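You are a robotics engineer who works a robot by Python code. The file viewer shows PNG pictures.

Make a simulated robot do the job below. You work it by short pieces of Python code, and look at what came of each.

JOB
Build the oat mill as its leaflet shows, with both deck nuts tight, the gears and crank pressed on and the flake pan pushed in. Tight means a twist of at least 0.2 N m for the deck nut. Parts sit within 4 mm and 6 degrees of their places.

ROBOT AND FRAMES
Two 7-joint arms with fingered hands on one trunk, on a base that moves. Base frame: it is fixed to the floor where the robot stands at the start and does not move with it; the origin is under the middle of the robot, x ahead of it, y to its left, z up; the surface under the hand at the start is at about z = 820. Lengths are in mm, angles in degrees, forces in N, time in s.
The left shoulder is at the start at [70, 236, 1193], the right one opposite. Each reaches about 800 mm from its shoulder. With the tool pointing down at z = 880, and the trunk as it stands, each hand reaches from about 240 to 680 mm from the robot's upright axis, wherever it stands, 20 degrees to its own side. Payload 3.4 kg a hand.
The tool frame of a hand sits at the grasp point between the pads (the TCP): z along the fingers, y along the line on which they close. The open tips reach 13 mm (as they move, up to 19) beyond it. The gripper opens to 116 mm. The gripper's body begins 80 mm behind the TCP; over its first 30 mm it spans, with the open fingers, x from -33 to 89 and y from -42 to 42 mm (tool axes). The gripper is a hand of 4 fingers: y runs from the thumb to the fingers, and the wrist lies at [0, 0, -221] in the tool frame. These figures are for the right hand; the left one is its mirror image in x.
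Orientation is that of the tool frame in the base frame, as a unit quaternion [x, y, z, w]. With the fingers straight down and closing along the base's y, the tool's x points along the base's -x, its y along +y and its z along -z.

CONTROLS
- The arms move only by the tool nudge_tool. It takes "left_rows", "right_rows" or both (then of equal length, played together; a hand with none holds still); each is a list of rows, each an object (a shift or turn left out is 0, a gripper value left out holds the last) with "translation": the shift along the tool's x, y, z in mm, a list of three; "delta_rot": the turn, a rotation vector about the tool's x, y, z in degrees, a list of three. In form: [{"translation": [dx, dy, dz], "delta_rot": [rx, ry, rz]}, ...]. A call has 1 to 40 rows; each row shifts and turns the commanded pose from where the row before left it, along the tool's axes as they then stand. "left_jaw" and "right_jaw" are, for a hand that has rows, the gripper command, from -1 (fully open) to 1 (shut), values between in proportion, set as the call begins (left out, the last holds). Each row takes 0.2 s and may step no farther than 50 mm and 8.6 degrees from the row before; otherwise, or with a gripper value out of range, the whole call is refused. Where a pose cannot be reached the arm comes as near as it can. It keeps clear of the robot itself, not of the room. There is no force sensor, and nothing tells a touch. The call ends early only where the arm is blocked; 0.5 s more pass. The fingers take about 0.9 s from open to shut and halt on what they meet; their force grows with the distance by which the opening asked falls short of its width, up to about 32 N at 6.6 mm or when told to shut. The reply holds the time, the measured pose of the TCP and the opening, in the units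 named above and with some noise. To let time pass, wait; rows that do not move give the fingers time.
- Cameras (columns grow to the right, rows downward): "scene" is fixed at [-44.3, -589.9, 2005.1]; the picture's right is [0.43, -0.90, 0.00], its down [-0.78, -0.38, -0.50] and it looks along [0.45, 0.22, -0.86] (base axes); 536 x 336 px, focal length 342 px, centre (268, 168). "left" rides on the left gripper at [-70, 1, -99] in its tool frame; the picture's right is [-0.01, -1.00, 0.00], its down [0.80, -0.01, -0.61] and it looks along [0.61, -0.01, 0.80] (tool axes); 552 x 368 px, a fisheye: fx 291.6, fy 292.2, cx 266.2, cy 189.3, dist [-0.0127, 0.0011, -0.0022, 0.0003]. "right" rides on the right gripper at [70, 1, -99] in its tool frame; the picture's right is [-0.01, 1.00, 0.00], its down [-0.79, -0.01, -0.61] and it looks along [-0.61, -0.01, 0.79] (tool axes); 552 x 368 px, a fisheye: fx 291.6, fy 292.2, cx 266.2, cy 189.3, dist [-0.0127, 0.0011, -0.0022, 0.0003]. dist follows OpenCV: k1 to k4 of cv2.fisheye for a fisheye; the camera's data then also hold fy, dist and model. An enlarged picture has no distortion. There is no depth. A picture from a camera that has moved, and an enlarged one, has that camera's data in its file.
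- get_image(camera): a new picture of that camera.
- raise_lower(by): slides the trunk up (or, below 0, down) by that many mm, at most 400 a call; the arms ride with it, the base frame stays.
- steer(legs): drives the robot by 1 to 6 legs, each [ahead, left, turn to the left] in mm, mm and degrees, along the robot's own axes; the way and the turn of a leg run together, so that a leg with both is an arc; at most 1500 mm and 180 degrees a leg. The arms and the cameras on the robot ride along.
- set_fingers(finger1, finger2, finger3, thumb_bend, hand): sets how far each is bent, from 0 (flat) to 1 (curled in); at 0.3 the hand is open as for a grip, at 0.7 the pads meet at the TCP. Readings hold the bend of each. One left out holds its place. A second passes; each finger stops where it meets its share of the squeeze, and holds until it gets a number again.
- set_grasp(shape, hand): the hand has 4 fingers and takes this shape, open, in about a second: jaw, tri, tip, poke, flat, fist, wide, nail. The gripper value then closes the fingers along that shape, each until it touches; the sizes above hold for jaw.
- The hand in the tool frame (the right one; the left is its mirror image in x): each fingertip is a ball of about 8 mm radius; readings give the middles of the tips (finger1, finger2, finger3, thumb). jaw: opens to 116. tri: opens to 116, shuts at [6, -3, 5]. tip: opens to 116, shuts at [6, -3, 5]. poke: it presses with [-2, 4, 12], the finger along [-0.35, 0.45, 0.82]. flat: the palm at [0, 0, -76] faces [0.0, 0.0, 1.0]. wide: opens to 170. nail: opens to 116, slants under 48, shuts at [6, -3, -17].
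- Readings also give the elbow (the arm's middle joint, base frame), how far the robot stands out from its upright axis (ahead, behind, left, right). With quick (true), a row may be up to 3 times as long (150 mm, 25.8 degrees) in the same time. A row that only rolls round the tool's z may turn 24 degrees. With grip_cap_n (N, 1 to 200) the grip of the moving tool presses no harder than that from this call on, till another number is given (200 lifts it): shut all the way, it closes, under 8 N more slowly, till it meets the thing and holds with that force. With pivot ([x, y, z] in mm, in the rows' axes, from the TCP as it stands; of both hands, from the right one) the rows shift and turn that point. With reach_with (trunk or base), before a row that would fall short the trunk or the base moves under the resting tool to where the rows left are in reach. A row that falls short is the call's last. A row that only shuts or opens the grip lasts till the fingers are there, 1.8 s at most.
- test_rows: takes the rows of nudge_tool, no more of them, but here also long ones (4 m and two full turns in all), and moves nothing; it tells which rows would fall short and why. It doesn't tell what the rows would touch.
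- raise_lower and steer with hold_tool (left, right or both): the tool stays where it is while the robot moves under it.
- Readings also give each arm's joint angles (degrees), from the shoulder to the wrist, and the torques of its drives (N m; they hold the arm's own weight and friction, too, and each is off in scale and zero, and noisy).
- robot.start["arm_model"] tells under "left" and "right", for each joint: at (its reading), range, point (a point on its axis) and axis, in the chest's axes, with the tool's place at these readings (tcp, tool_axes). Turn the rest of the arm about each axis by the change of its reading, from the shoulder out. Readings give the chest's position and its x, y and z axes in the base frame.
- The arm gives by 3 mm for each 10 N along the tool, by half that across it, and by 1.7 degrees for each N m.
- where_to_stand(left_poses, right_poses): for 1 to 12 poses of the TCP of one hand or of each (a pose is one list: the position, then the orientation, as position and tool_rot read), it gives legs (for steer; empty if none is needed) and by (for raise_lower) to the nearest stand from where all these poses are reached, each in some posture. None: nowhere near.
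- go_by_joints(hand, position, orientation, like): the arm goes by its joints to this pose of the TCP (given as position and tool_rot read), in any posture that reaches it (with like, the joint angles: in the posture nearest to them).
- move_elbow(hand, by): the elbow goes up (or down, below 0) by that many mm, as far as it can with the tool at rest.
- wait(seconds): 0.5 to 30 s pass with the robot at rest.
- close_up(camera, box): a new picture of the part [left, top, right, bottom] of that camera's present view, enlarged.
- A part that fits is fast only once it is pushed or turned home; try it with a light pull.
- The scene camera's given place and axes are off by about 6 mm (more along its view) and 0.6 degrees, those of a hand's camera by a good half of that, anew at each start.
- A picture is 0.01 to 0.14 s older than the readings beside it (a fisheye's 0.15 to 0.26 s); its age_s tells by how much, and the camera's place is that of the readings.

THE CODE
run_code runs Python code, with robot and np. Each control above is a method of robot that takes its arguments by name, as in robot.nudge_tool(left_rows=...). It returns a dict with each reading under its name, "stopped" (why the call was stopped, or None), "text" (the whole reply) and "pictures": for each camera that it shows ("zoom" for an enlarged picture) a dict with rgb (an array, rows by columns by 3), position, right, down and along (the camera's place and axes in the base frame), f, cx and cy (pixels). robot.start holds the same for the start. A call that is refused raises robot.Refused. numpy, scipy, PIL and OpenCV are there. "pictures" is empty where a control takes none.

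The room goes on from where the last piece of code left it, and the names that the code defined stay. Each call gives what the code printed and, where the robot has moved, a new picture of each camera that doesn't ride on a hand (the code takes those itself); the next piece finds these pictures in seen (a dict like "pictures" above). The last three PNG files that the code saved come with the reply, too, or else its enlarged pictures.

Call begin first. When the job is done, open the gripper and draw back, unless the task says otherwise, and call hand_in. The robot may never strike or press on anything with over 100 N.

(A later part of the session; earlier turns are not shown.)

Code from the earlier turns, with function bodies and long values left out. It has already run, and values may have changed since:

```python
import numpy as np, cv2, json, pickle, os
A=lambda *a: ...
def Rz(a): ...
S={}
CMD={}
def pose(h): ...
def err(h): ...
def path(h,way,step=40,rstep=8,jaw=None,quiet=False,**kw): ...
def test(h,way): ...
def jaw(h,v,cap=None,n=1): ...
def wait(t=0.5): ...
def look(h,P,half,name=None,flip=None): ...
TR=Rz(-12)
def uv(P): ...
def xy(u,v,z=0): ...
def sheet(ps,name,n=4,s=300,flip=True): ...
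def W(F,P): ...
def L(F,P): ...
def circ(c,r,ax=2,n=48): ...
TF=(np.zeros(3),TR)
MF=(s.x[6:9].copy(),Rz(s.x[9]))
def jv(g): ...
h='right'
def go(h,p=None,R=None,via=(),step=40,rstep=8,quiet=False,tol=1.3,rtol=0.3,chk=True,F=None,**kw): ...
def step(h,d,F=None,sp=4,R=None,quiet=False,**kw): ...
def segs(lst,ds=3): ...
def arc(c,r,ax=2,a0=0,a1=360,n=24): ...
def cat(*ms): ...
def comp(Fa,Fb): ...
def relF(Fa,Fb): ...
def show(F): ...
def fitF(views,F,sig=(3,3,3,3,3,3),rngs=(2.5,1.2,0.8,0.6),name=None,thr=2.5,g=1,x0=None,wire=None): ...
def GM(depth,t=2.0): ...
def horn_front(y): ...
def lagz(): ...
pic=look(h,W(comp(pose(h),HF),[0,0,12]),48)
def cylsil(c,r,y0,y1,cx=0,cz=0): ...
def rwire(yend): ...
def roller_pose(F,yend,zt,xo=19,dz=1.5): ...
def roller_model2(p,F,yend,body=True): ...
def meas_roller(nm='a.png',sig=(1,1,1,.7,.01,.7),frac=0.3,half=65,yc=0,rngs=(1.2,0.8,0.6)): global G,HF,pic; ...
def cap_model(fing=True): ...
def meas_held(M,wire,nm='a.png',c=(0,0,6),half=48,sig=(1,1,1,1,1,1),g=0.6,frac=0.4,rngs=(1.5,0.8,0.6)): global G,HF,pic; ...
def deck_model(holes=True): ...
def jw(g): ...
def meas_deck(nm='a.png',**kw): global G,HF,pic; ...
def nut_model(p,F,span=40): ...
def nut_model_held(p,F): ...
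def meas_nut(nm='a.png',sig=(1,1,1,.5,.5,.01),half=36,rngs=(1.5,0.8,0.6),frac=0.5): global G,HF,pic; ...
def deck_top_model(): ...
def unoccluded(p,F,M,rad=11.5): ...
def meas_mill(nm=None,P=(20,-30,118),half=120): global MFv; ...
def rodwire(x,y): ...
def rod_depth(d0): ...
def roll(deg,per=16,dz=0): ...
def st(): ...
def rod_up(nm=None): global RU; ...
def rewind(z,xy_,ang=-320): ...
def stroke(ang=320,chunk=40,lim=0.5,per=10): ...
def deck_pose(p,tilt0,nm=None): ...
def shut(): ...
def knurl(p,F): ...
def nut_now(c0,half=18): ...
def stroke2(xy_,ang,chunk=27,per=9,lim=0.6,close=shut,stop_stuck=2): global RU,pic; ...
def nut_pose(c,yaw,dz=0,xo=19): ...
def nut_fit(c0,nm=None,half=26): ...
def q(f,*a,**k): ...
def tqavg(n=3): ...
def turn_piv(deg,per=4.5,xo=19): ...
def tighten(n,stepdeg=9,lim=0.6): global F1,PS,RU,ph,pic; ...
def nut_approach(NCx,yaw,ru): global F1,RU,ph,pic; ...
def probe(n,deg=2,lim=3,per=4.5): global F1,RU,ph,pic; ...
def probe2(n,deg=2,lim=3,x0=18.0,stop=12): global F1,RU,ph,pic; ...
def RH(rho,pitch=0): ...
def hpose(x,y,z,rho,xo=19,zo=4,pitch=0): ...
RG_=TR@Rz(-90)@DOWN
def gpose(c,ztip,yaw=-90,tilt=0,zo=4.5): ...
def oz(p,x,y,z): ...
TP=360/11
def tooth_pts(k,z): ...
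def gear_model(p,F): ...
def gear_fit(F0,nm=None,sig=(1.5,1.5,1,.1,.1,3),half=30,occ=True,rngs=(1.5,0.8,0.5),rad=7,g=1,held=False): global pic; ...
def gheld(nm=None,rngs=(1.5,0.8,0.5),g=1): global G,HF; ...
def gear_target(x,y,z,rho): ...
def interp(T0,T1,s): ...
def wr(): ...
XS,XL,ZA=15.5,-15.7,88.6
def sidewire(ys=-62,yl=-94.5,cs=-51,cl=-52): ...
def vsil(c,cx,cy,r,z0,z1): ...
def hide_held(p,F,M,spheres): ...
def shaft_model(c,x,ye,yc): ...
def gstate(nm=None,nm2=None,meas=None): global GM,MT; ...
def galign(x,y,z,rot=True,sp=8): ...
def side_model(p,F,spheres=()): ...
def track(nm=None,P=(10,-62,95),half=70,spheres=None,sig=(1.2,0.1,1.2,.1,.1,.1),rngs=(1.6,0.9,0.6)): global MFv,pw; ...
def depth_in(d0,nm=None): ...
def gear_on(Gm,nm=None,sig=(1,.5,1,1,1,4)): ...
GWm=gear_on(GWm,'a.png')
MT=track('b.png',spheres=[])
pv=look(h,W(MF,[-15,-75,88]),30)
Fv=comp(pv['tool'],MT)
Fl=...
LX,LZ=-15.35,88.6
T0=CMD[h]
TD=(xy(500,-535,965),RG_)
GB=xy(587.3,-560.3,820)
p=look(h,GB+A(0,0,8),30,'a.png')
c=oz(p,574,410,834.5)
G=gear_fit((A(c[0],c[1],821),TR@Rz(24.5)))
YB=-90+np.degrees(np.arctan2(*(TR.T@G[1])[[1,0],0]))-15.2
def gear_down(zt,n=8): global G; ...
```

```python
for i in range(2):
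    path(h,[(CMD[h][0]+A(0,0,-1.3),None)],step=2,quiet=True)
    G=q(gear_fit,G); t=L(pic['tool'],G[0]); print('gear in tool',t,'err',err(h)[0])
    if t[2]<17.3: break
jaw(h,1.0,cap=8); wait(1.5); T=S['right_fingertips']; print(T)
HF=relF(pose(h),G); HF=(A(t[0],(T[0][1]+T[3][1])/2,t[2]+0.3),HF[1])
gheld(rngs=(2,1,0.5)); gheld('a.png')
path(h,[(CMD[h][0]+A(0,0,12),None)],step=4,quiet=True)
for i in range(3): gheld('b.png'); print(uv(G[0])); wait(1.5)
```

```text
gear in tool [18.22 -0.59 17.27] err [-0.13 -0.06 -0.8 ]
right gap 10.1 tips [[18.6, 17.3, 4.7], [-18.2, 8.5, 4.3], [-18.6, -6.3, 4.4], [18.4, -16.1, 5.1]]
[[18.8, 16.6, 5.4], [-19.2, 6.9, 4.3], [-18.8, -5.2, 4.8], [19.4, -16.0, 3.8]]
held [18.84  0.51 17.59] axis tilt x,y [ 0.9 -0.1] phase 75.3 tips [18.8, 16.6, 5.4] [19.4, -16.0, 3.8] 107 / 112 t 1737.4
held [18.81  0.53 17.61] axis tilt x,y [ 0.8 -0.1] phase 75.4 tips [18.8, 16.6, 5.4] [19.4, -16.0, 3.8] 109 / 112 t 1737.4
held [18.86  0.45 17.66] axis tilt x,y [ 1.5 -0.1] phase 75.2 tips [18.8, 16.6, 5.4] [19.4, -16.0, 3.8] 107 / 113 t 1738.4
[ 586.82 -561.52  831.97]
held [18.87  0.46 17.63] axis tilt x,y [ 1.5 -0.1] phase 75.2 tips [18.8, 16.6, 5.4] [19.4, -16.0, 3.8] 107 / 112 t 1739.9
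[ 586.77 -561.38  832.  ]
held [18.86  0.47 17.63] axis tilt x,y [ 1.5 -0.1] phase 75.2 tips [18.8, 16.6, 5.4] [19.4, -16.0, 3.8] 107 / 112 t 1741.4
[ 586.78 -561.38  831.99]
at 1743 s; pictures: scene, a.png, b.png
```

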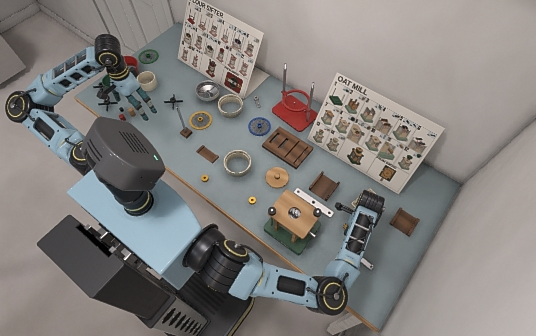

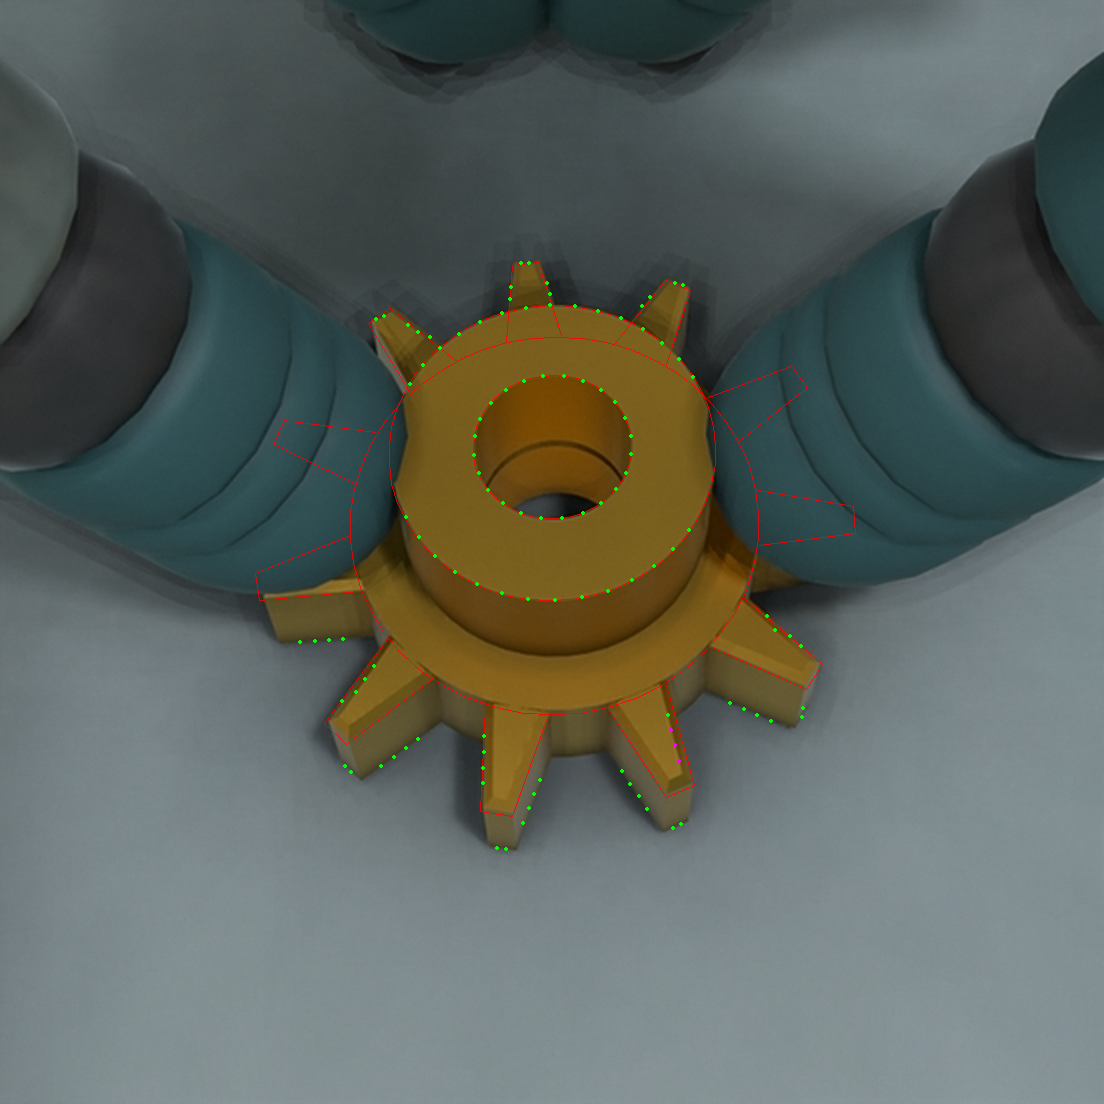

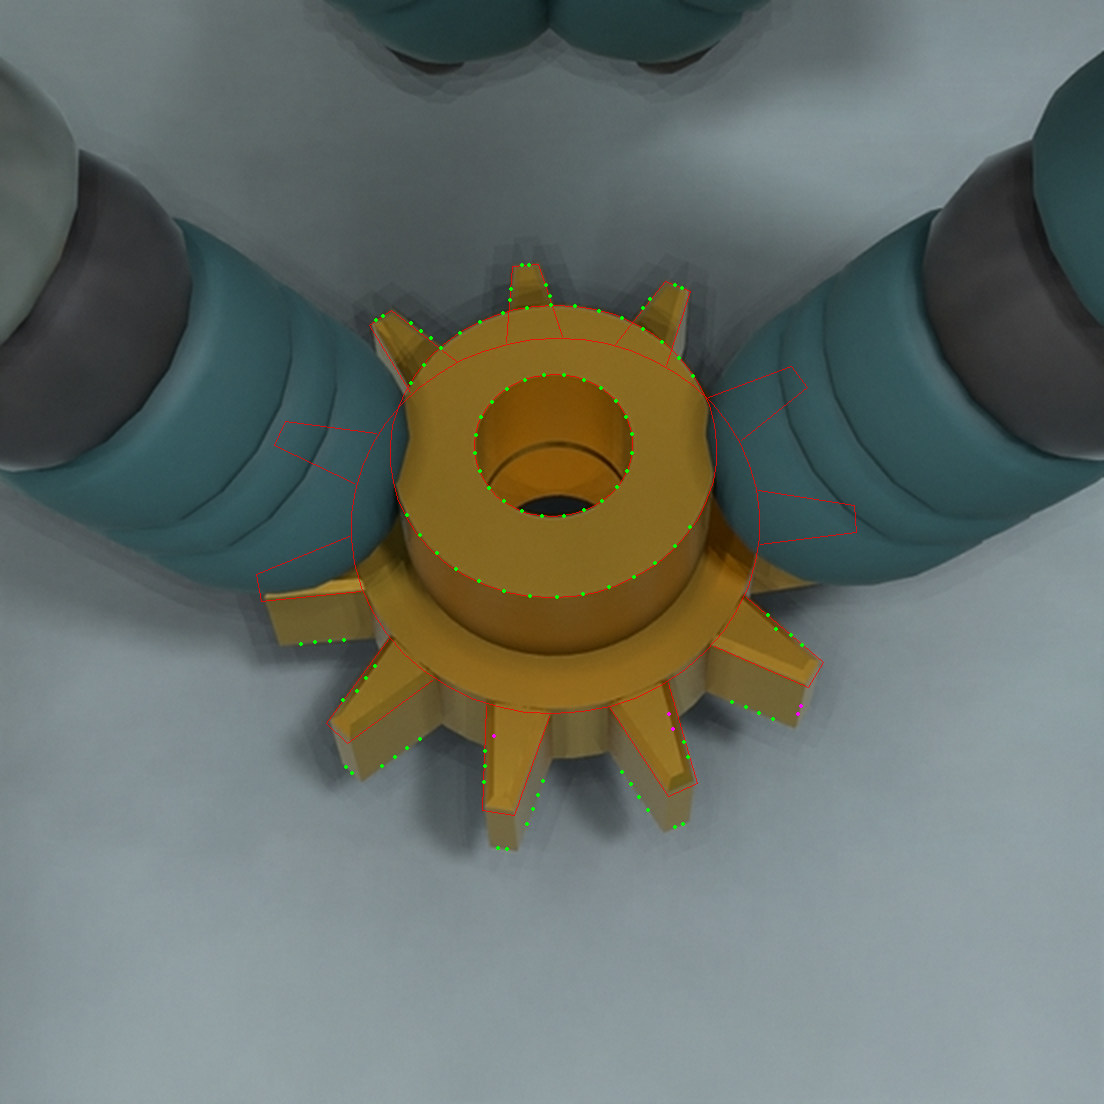

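```python
step(h,A(0,0,75),TF,15)
go(h,xy(490,-540,965),RG_,via=[(xy(560,-575,955),RG_)],step=25)
gheld()
T1=gear_target(LX-6,-106,LZ-14,32); T1u=(T1[0]+A(0,0,30),T1[1])
print(test(h,[T1u,T1]))
T0=CMD[h]
for s in (0.35,0.7,1.0):
    go(h,*interp(T0,T1u,s),rstep=5,quiet=True); wr(); gheld('a.png')
    if abs(HF[1][0,2])>0.2 or HF[0][2]>19.3: break
else:
    go(h,*T1,step=10); gstate('b.png','a.png')
```

```text
right at [ 588.9  -581.16  923.1 ] err [-0.54 -0.99 -2.9 ] rot [ 0.19 -0.13  0.06] gap 10.5
right at [ 491.01 -540.52  963.9 ] err [ 1.01 -0.52 -1.1 ] rot [ 0.32 -0.03  0.14] gap 10.4 q [ 21  86 -22 117  86 -90  29] elb [ 208. -661. 1190.]
held [18.91  0.57 17.73] axis tilt x,y [ 2.4 -0.1] phase 74.8 tips [18.8, 16.6, 5.4] [19.4, -16.0, 3.8] 110 / 112 t 1748.5
every row is in reach
right fingertips at the last pose, as now bent (base frame): [[343.0, -602.0, 918.0], [315.0, -599.0, 891.0], [305.0, -596.0, 897.0], [316.0, -597.0, 935.0]]
wrist [ 496.53 -646.1  1144.99] elbow [ 196.38 -664.18 1210.1 ] chest 1204.6
held [18.99  0.64 17.71] axis tilt x,y [ 2.3 -0. ] phase 75.0 tips [18.8, 16.6, 5.4] [19.4, -16.0, 3.8] 110 / 111 t 1752.2
wrist [ 477.19 -723.96 1050.56] elbow [ 204.84 -658.3  1170.8 ] chest 1204.6
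held [18.95  0.65 17.84] axis tilt x,y [2.2 0. ] phase 75.3 tips [18.8, 16.6, 5.4] [19.4, -16.0, 3.8] 109 / 112 t 1755.8
wrist [ 444.67 -745.05  949.2 ] elbow [ 209.15 -646.34 1115.2 ] chest 1204.6
held [18.74  0.65 17.73] axis tilt x,y [0.9 0.1] phase 75.9 tips [18.8, 16.6, 5.4] [19.4, -16.0, 3.8] 105 / 112 t 1759.9
right at [ 439.4  -524.71  908.9 ] err [ 1.2   0.01 -0.82] rot [ 0.15 -0.09  0.13] gap 10.3 q [  10   67  -37   59  158 -106   -4] elb [ 215. -634. 1089.]
part at [ -20.5  -106.76   74.65] axis lean x,z [0.5 2.1] in tool [18.54  0.8  17.99] mill seen [-0.23  1.3  -1.3 ] err [ 1.2  -0.   -0.82]
at 1763 s; pictures: scene, a.png, b.png
```

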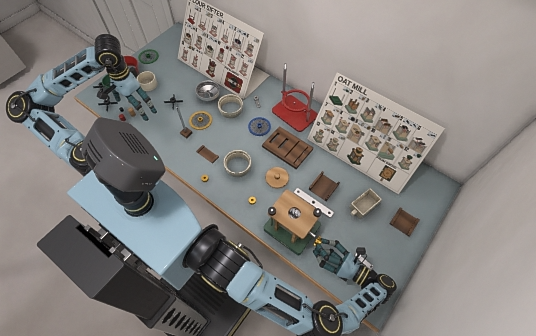

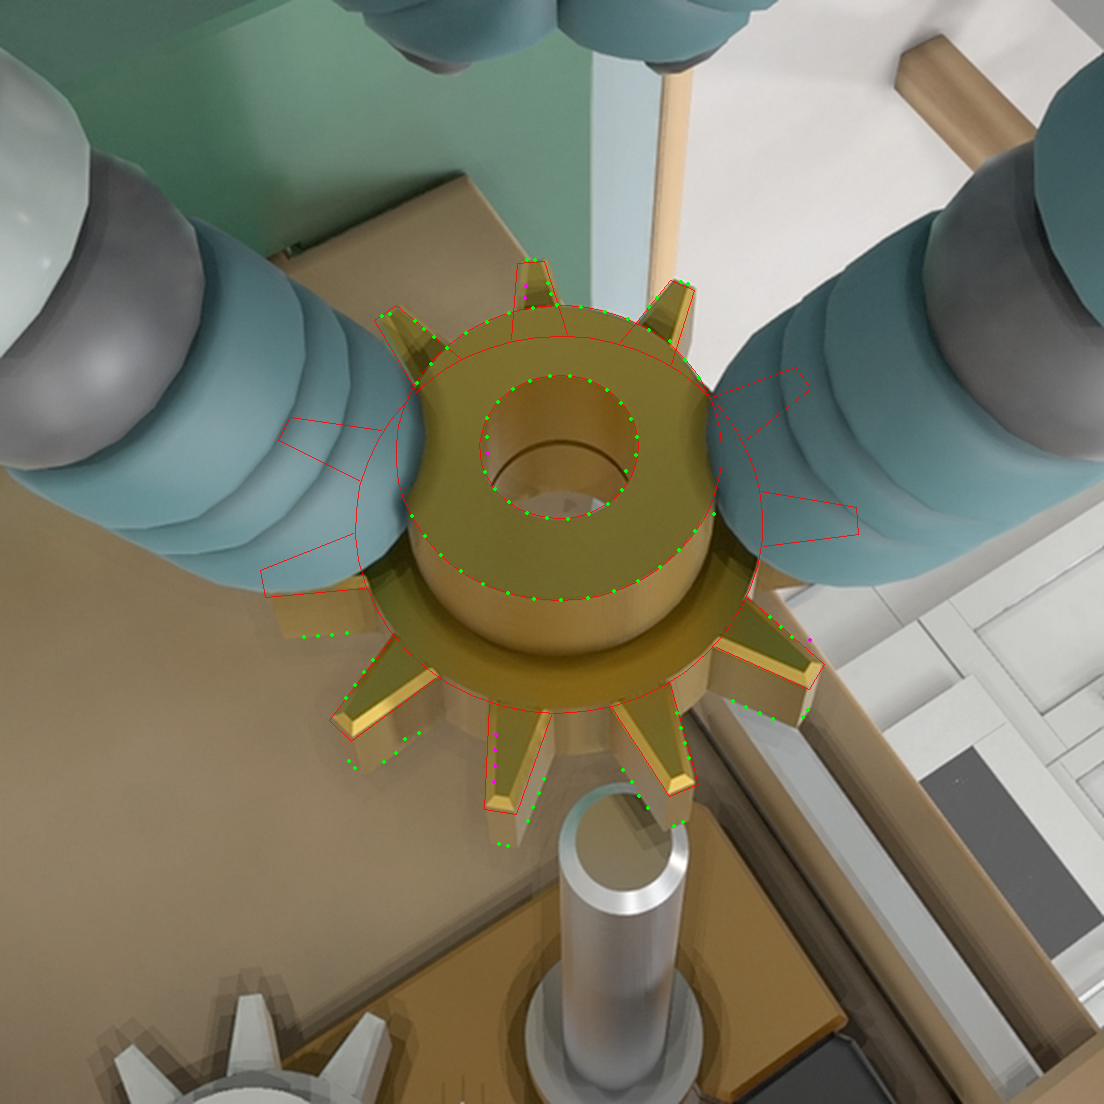

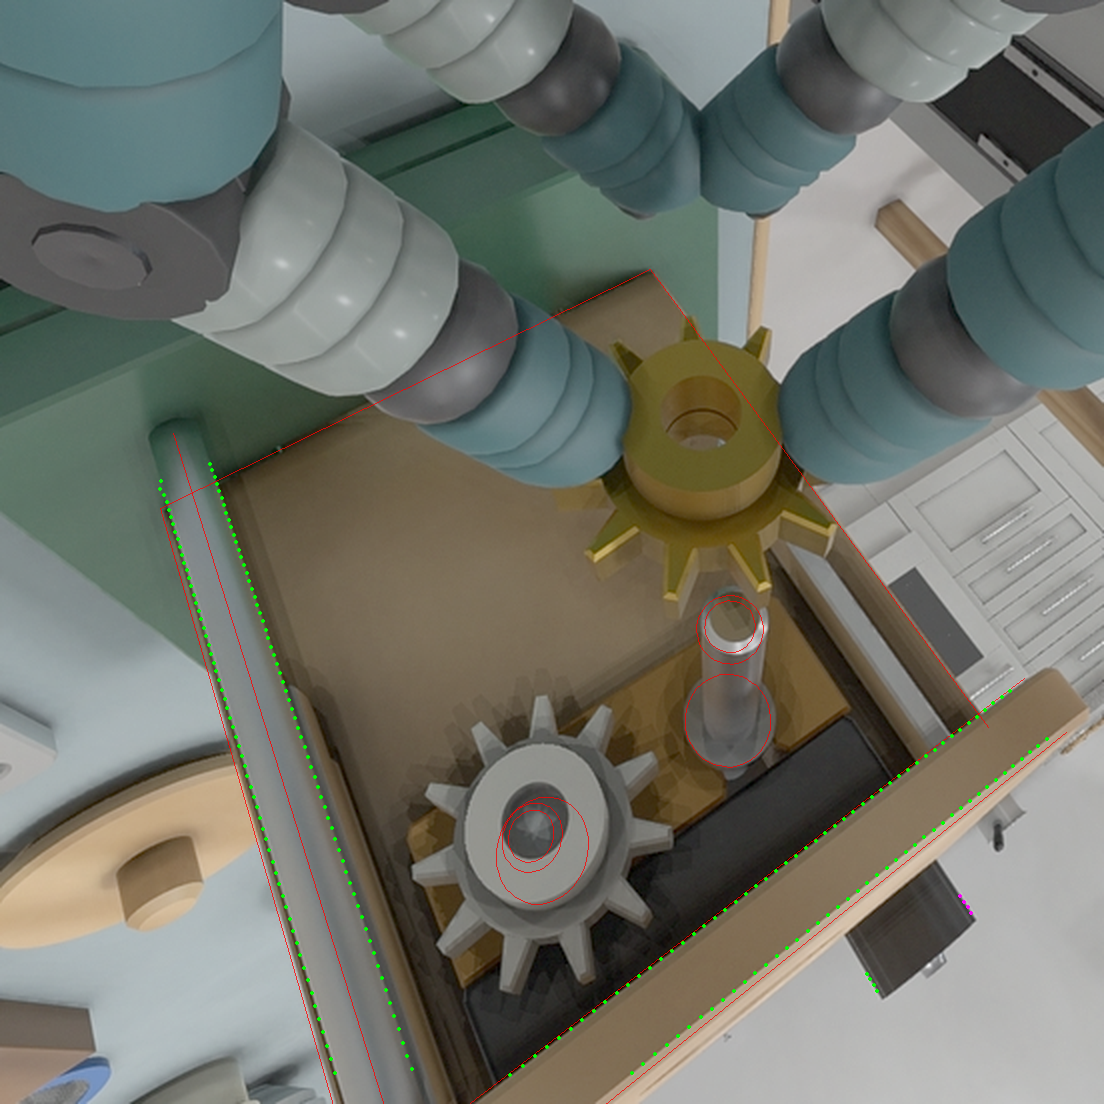

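```python
pv=look(h,W(MF,[-15,-85,88]),24); Fv=comp(pv['tool'],MT); c=L(Fv,pv['position'])
M=hide_held(pv,Fv,cat(shaft_model(c,XL,-96.5,-53),segs(cylsil(c,4,-90,-58,XL,ZA))),[(W(comp(pv['tool'],HF),[0,0,2]),18.5)])
Fl=fitF([(pv,M)],Fv,sig=(1.5,.7,1.5,.01,.01,.01),rngs=(1.5,0.9,0.5),thr=1,name='c.png',wire=sidewire(yl=-96.5,cl=-53)[3:6],g=0.6); E=L(Fv,W(Fl,[XL,-96.5,ZA])); print('long end',E)
LX,LZ=(E[0]+LX)/2,(E[2]+LZ)/2
def toothang(Gm): t=Gm[1][:,0]; return np.degrees(np.arctan2(t[2],t[0]))%TP
galign(LX,-104,LZ); gstate(); print(toothang(GM))
galign(LX,-101,LZ,sp=3); gstate()
for k in range(3):
    if np.hypot(GM[0][0]-LX,GM[0][2]-LZ)<0.6: break
    galign(LX,-100,LZ,rot=False,sp=3); gstate()
if np.hypot(GM[0][0]-LX,GM[0][2]-LZ)<=0.9:
    for y in(-96.5,-93):
        galign(LX,y,LZ,rot=False,sp=2); gstate('a.png','b.png')
```

```text
fit [-0.49 -0.42 -0.11 -0.   -0.   -0.  ] sd [0.1  0.55 0.13 0.01 0.01 0.01] inl 65 / 65
long end [-16.2  -96.92  88.49]
part at [ -15.48 -103.44   88.07] axis lean x,z [-0.2  0.2] in tool [18.57  0.82 17.9 ] mill seen [0.1  1.29 0.72] err [ 1.19  1.23 -0.25]
15.103031995898409
part at [ -15.35 -101.36   89.8 ] axis lean x,z [-0.1  0.2] in tool [18.61  0.81 17.79] mill seen [-0.84  1.33 -0.29] err [-0.16 -0.    0.12]
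part at [-15.06 -99.85  90.44] axis lean x,z [-0.2  0.1] in tool [18.73  0.83 17.6 ] mill seen [-1.1   1.38 -1.06] err [1.19 1.07 1.67]
part at [-16.44 -99.74  89.02] axis lean x,z [-0.1  0.4] in tool [18.5   0.82 17.8 ] mill seen [-1.11  1.33 -2.17] err [-1.1   0.4   1.57]
part at [ -16.22 -101.05   87.38] axis lean x,z [-0.   0.4] in tool [18.49  0.82 17.79] mill seen [-0.07  1.31 -1.62] err [ 1.26 -0.15  0.25]
at 1766 s; pictures: scene, c.png
```

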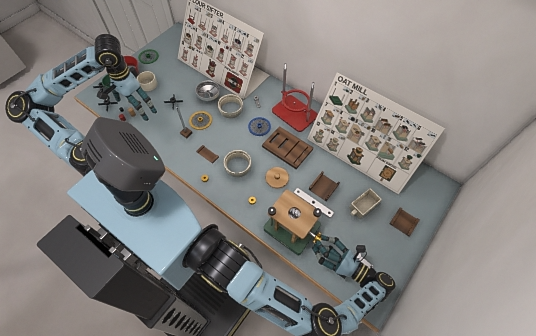

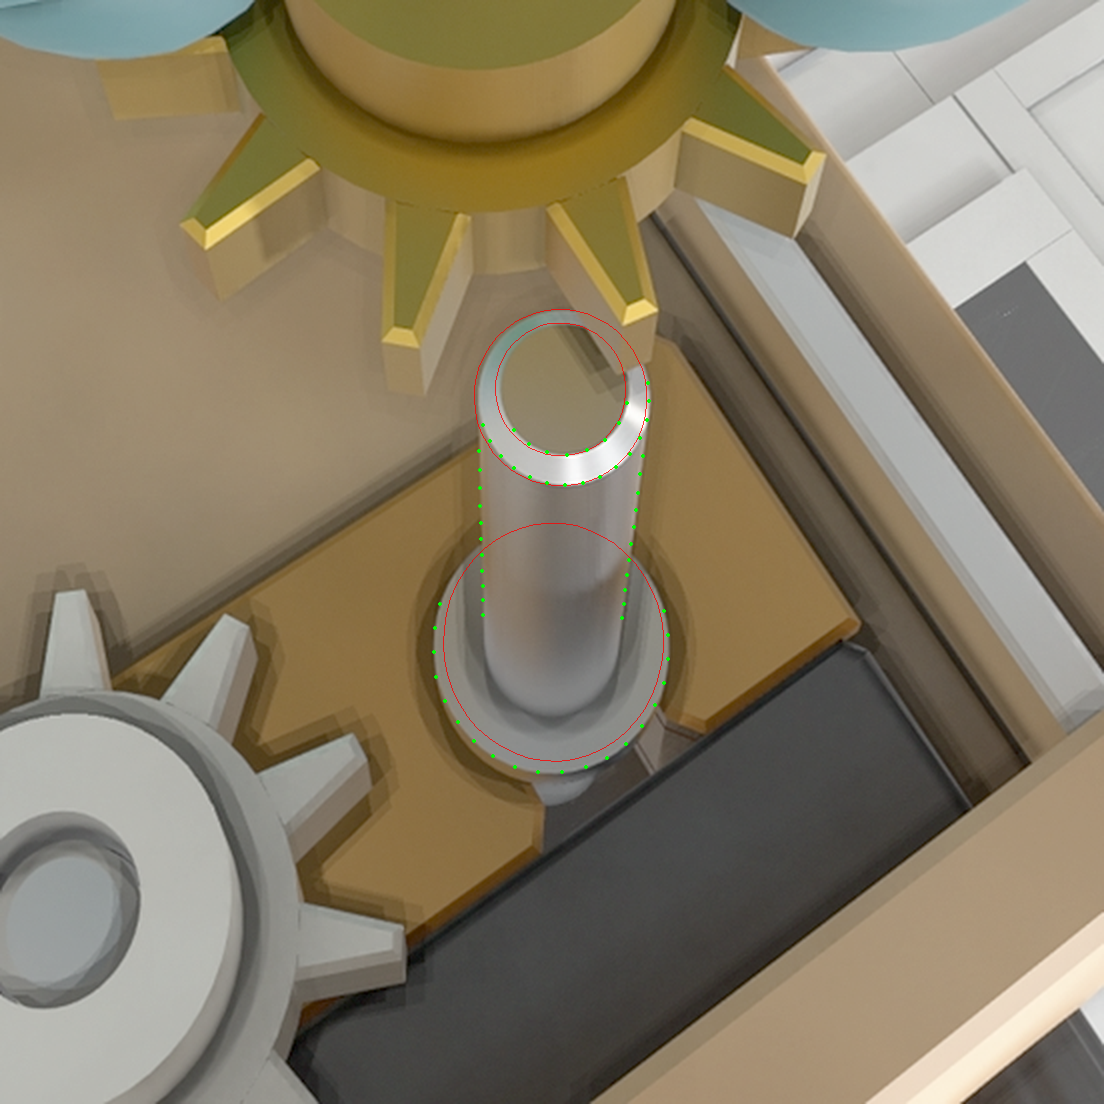

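```python
def nudge_to(x,y,z,gain=0.6,sp=2):
    d=A(x,y,z)-GM[0]; d[[0,2]]*=gain; return path(h,[(CMD[h][0]+MF[1]@d,None)],step=sp,quiet=True)
print(LX,LZ)
for k in range(5):
    nudge_to(LX,-99.5,LZ,0.5); gstate()
    if np.hypot(GM[0][0]-LX,GM[0][2]-LZ)<0.8: break
if np.hypot(GM[0][0]-LX,GM[0][2]-LZ)<0.8:
    for y in(-96.5,-93):
        nudge_to(LX,y,LZ,0.4); gstate('a.png','b.png')
        if -(err(h)[0]@MF[1])[1]>2.2: break
```

```text
-15.772639422632267 88.54450823074075
part at [-15.8  -99.57  86.79] axis lean x,z [0.1 0.5] in tool [18.5   0.82 17.78] mill seen [-1.3   1.37  0.04] err [0.12 0.25 1.67]
part at [-16.27 -99.31  87.81] axis lean x,z [-0.   0.5] in tool [18.48  0.82 17.79] mill seen [ 0.43  1.28 -0.49] err [ 0.93 -0.37  0.59]
part at [-16.13 -99.24  88.9 ] axis lean x,z [0.1 0.5] in tool [18.45  0.79 17.91] mill seen [ 0.41  1.31 -1.31] err [ 0.78 -0.16  0.52]
part at [-15.24 -95.64  89.06] axis lean x,z [0.1 0.5] in tool [18.45  0.8  17.94] mill seen [-0.76  1.43 -0.8 ] err [0.69 1.81 0.97]
part at [-15.21 -93.25  88.73] axis lean x,z [0.6 1.7] in tool [18.28  0.82 17.9 ] mill seen [-0.57  1.29 -0.22] err [0.86 0.39 2.17]
at 1769 s; pictures: scene, b.png, a.png
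```

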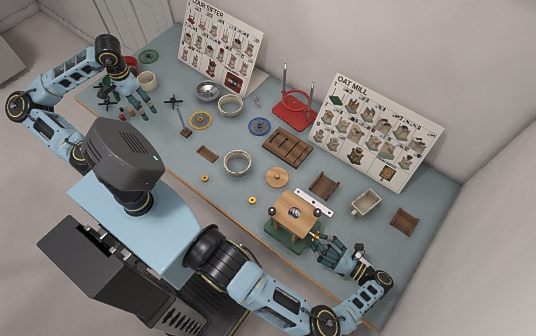

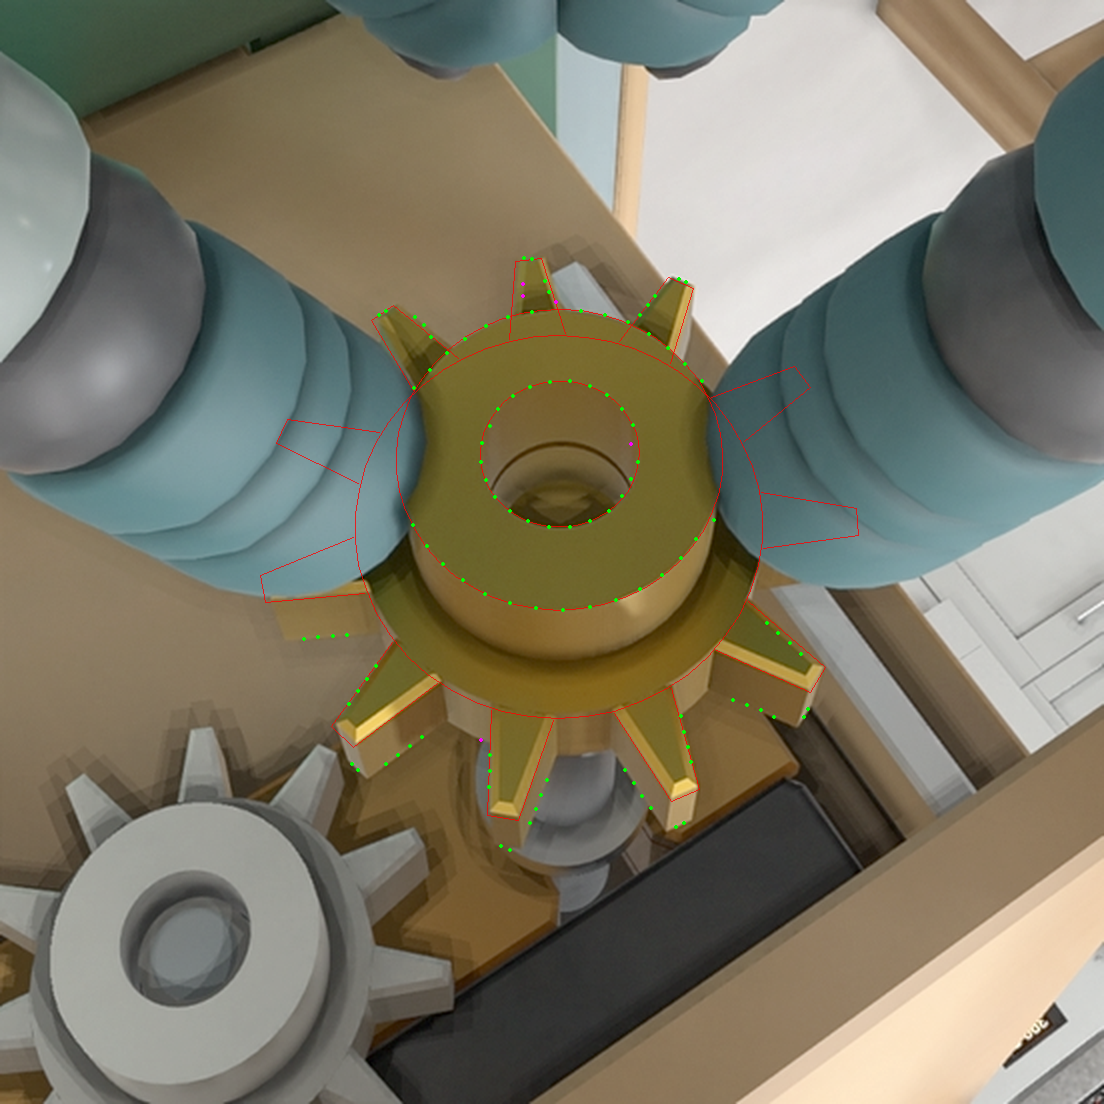

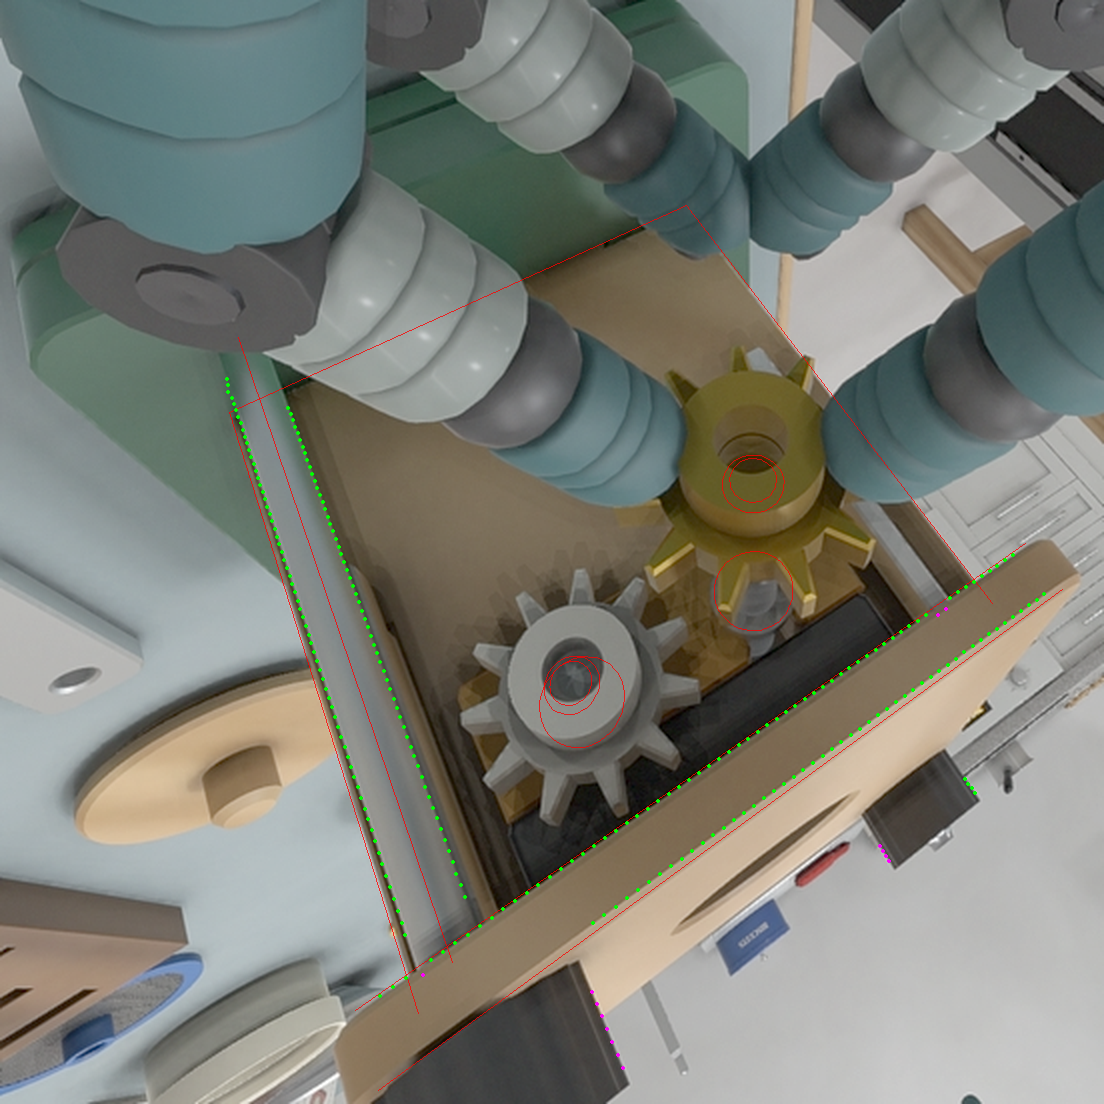

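```python
for i in range(8):
    y=min(GM[0][1]+5,-61)
    nudge_to(LX,y,LZ,0.5,sp=2.5); gstate('a.png','b.png'); lag=-(err(h)[0]@MF[1])[1]
    if lag>2.6 or GM[0][1]>-62.5: break
print('brass tooth angle',toothang(GM),'white',toothang(GWm),S['right_joint torques'])
```

```text
part at [-16.27 -89.07  88.52] axis lean x,z [0.2 1. ] in tool [18.37  0.77 17.93] mill seen [-0.41  1.26 -1.65] err [ 0.12 -0.64  0.47]
part at [-15.96 -83.42  88.54] axis lean x,z [0.4 0.5] in tool [18.3   0.64 18.02] mill seen [ 0.47  1.06 -0.34] err [0.94 0.09 1.85]
part at [-15.84 -78.71  88.5 ] axis lean x,z [0.2 0.3] in tool [18.38  0.72 17.91] mill seen [ 0.43  1.06 -1.23] err [ 0.86 -0.51  0.95]
part at [-15.76 -73.48  88.23] axis lean x,z [ 0.1 -0. ] in tool [18.42  0.68 17.98] mill seen [ 0.21  1.2  -0.06] err [ 1.68 -0.23  0.93]
part at [-15.88 -69.43  88.16] axis lean x,z [-0.  -0.3] in tool [18.5   0.67 17.86] mill seen [-0.04  1.33 -1.12] err [-0.05 -0.28  0.17]
part at [-15.47 -64.53  88.5 ] axis lean x,z [-0.4  0. ] in tool [18.51  0.68 17.93] mill seen [-0.56  1.33 -1.02] err [ 0.87 -0.59 -0.13]
part at [-15.72 -60.66  88.21] axis lean x,z [-0.5 -0.9] in tool [18.64  0.63 17.88] mill seen [-0.25  1.36 -1.12] err [0.33 0.23 0.35]
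brass tooth angle 15.660895215200501 white 16.036487641062408 [3.47, 7.74, 4.28, 1.87, 0.74, -0.39, 0.19]
at 1776 s; pictures: scene, b.png, a.png
```

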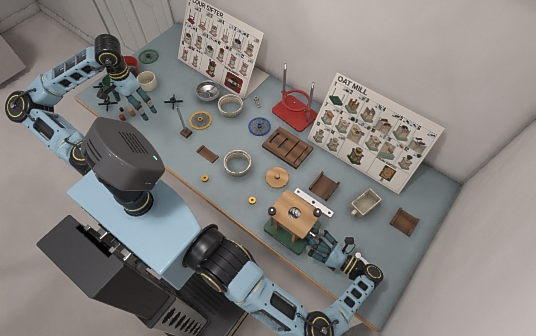

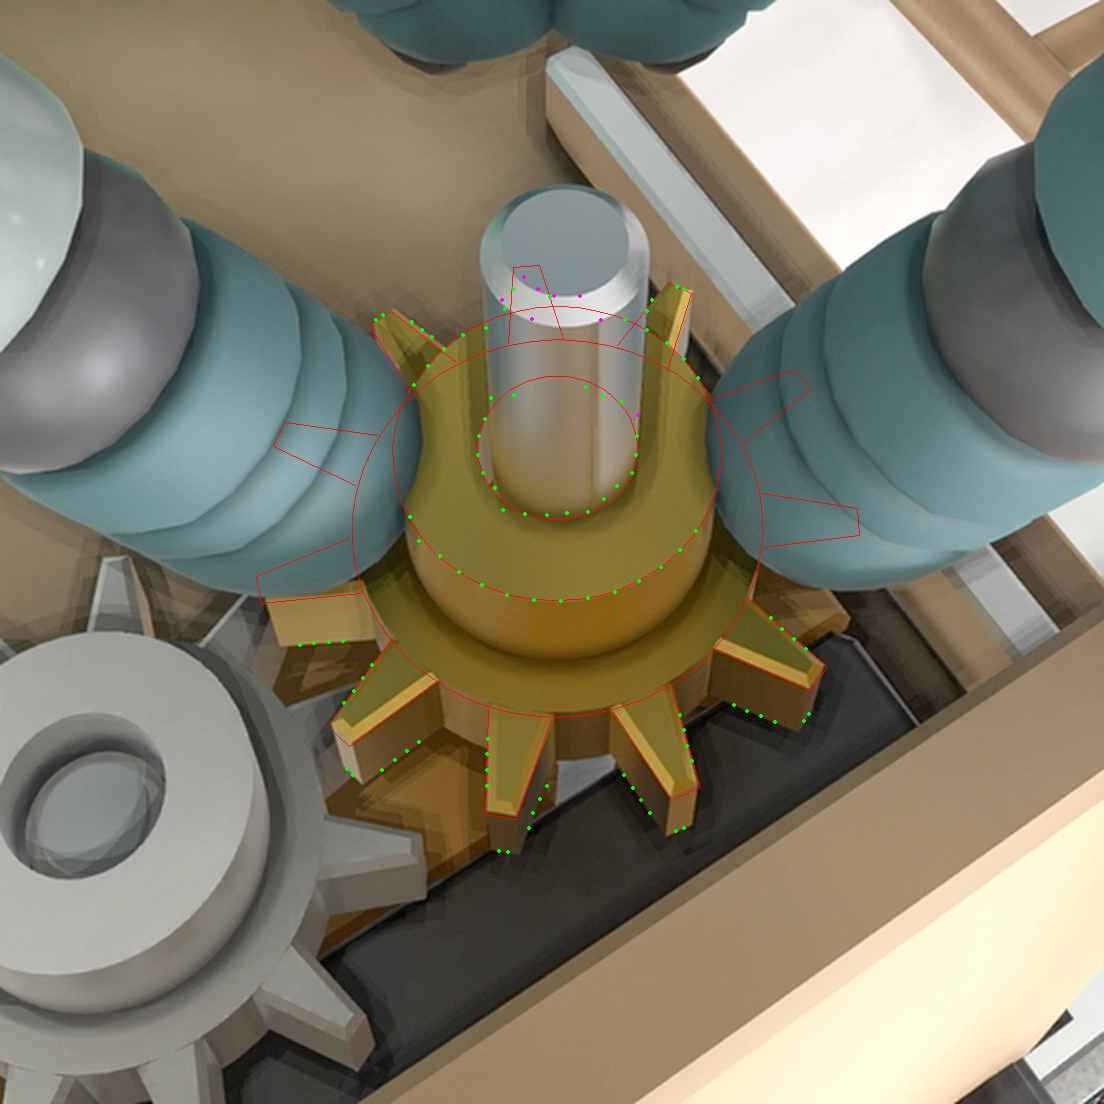

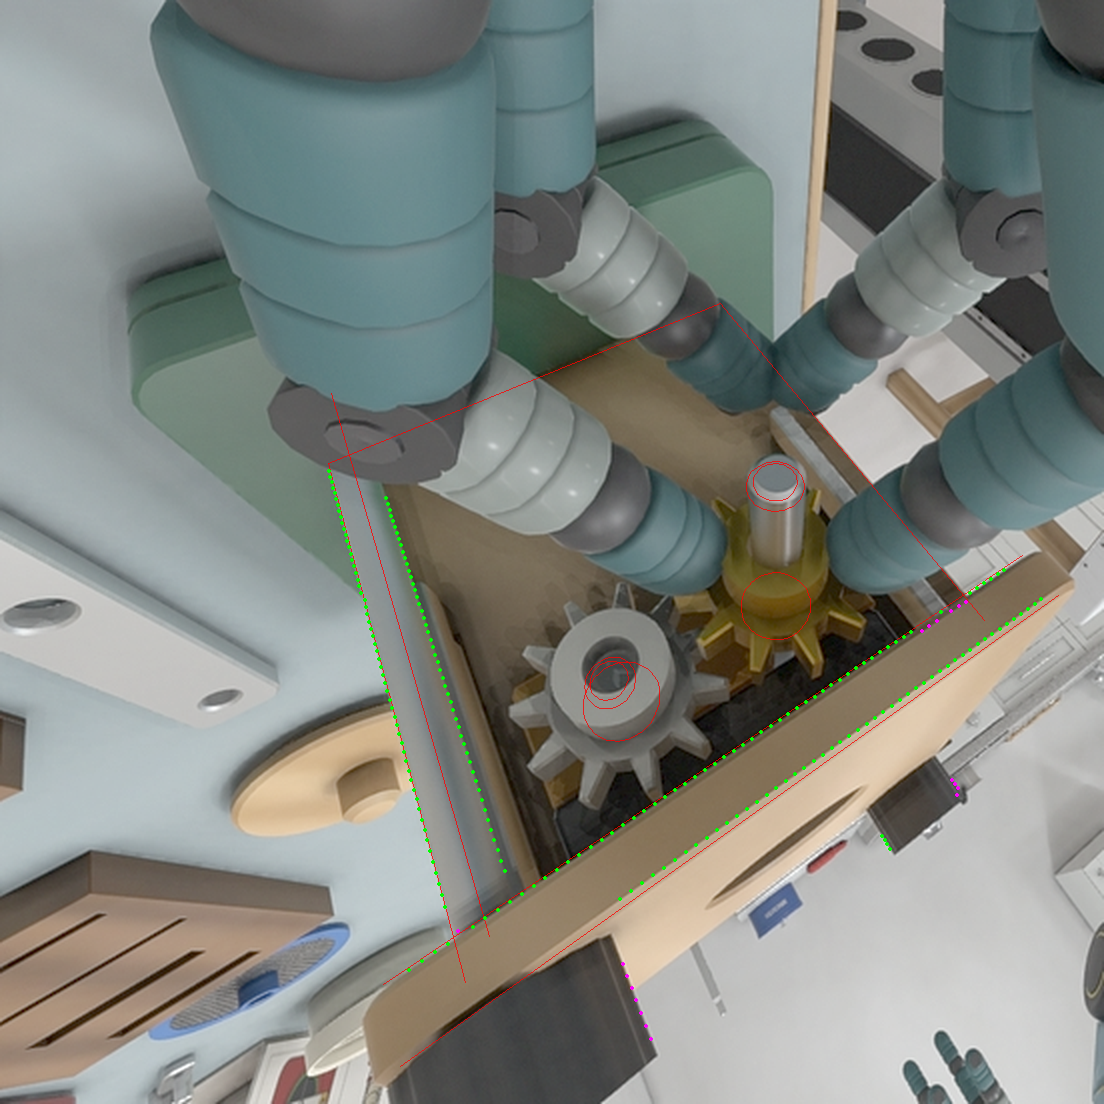

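```python
def protr(d0,nm=None):
    c=L(G,pic['position']); a=np.degrees(np.arctan2(c[1],c[0])); M=cat(arc((0,0,d0),3,2,0,360,24),arc((0,0,d0-1),4,2,0,360,24))
    F=q(fitF,[(pic,M)],G,sig=(.25,.25,3,.01,.01,.01),rngs=(1.2,0.7,0.4),thr=1.0,name=nm,wire=[circ((0,0,d0),3),circ((0,0,d0-1),4)],g=0.7); return d0+L(G,F[0])[2]
d=protr(36); print(d); PS=[]
for i in range(9):
    path(h,[(CMD[h][0]+MF[1]@A(0,2,0),None)],step=2,quiet=True); wait(0.5)
    y0=GM[0][1]; gstate('a.png'); PS.append(pic); lag=-(err(h)[0]@MF[1])[1]; d=protr(d+max(GM[0][1]-y0,0)*0.8,'c.png'); print('  shaft out',round(d,2),'lag',round(lag,1),'tq',S['right_joint torques'])
    if lag>5.5 or GM[0][1]>-47: break
sheet(PS[-4:],'b.png',n=2,s=550)
```

```text
34.44814916225501
part at [-15.61 -59.21  88.68] axis lean x,z [-0.6  0.4] in tool [18.6   0.78 17.61] mill seen [ 0.34  1.38 -1.05] err [ 1.24 -0.25  0.85]
  shaft out 37.29 lag 0.3 tq [3.55, 7.92, 4.38, 1.48, 0.82, -0.54, 0.15]
part at [-16.43 -56.83  88.83] axis lean x,z [-0.7  0.1] in tool [18.63  0.83 17.69] mill seen [ 0.3   1.31 -1.4 ] err [ 0.08 -0.04  0.25]
  shaft out 39.55 lag 0.0 tq [3.73, 7.96, 4.48, 1.55, 0.85, -0.67, 0.13]
part at [-16.52 -54.65  88.94] axis lean x,z [-0.8 -0.1] in tool [18.73  0.84 17.52] mill seen [-0.03  1.32 -1.67] err [0.02 0.7  0.25]
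  shaft out 41.62 lag -0.7 tq [3.49, 7.72, 4.36, 1.66, 0.78, -0.7, 0.11]
part at [-15.91 -53.77  89.58] axis lean x,z [-0.2 -0.7] in tool [18.89  0.64 16.95] mill seen [-0.32  1.23 -0.99] err [-0.08 -0.81  1.25]
  shaft out 42.11 lag 0.8 tq [3.65, 7.51, 4.73, 2.21, 1.12, -0.65, 0.15]
part at [-15.81 -51.    89.31] axis lean x,z [-1.4 -0.4] in tool [18.66  0.91 17.74] mill seen [ 0.27  1.33 -1.14] err [ 1.34 -1.29  0.75]
  shaft out 42.25 lag 1.3 tq [4.04, 7.04, 4.54, 2.72, 1.16, -0.62, 0.13]
part at [-15.81 -50.91  89.25] axis lean x,z [-1.2 -0.4] in tool [18.61  0.71 17.55] mill seen [ 0.9   1.28 -1.77] err [ 1.48 -2.96  0.55]
  shaft out 42.2 lag 3.0 tq [3.69, 6.62, 4.04, 3.65, 1.04, -0.6, 0.12]
part at [-15.51 -51.04  89.16] axis lean x,z [-1.5 -0.8] in tool [18.81  0.68 17.08] mill seen [-0.51  1.37 -0.58] err [ 0.39 -3.14  1.35]
  shaft out 41.35 lag 3.1 tq [3.48, 5.86, 3.46, 5.31, 0.82, -0.82, 0.15]
part at [-15.38 -51.12  89.2 ] axis lean x,z [-1.2 -0.8] in tool [19.01  0.45 16.45] mill seen [-0.42  1.34 -0.13] err [ 0.45 -4.92  1.15]
  shaft out 41.18 lag 4.9 tq [3.32, 5.19, 2.84, 5.99, 0.59, -0.57, 0.13]
part at [-15.56 -50.78  89.21] axis lean x,z [-1.2 -1. ] in tool [19.03  0.2  16.33] mill seen [-0.51  1.31 -1.35] err [ 0.47 -7.02  0.25]
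  shaft out 41.17 lag 7.0 tq [3.47, 4.52, 2.45, 7.03, 0.45, -0.34, 0.15]
at 1786 s; pictures: scene, a.png, c.png, b.png
```

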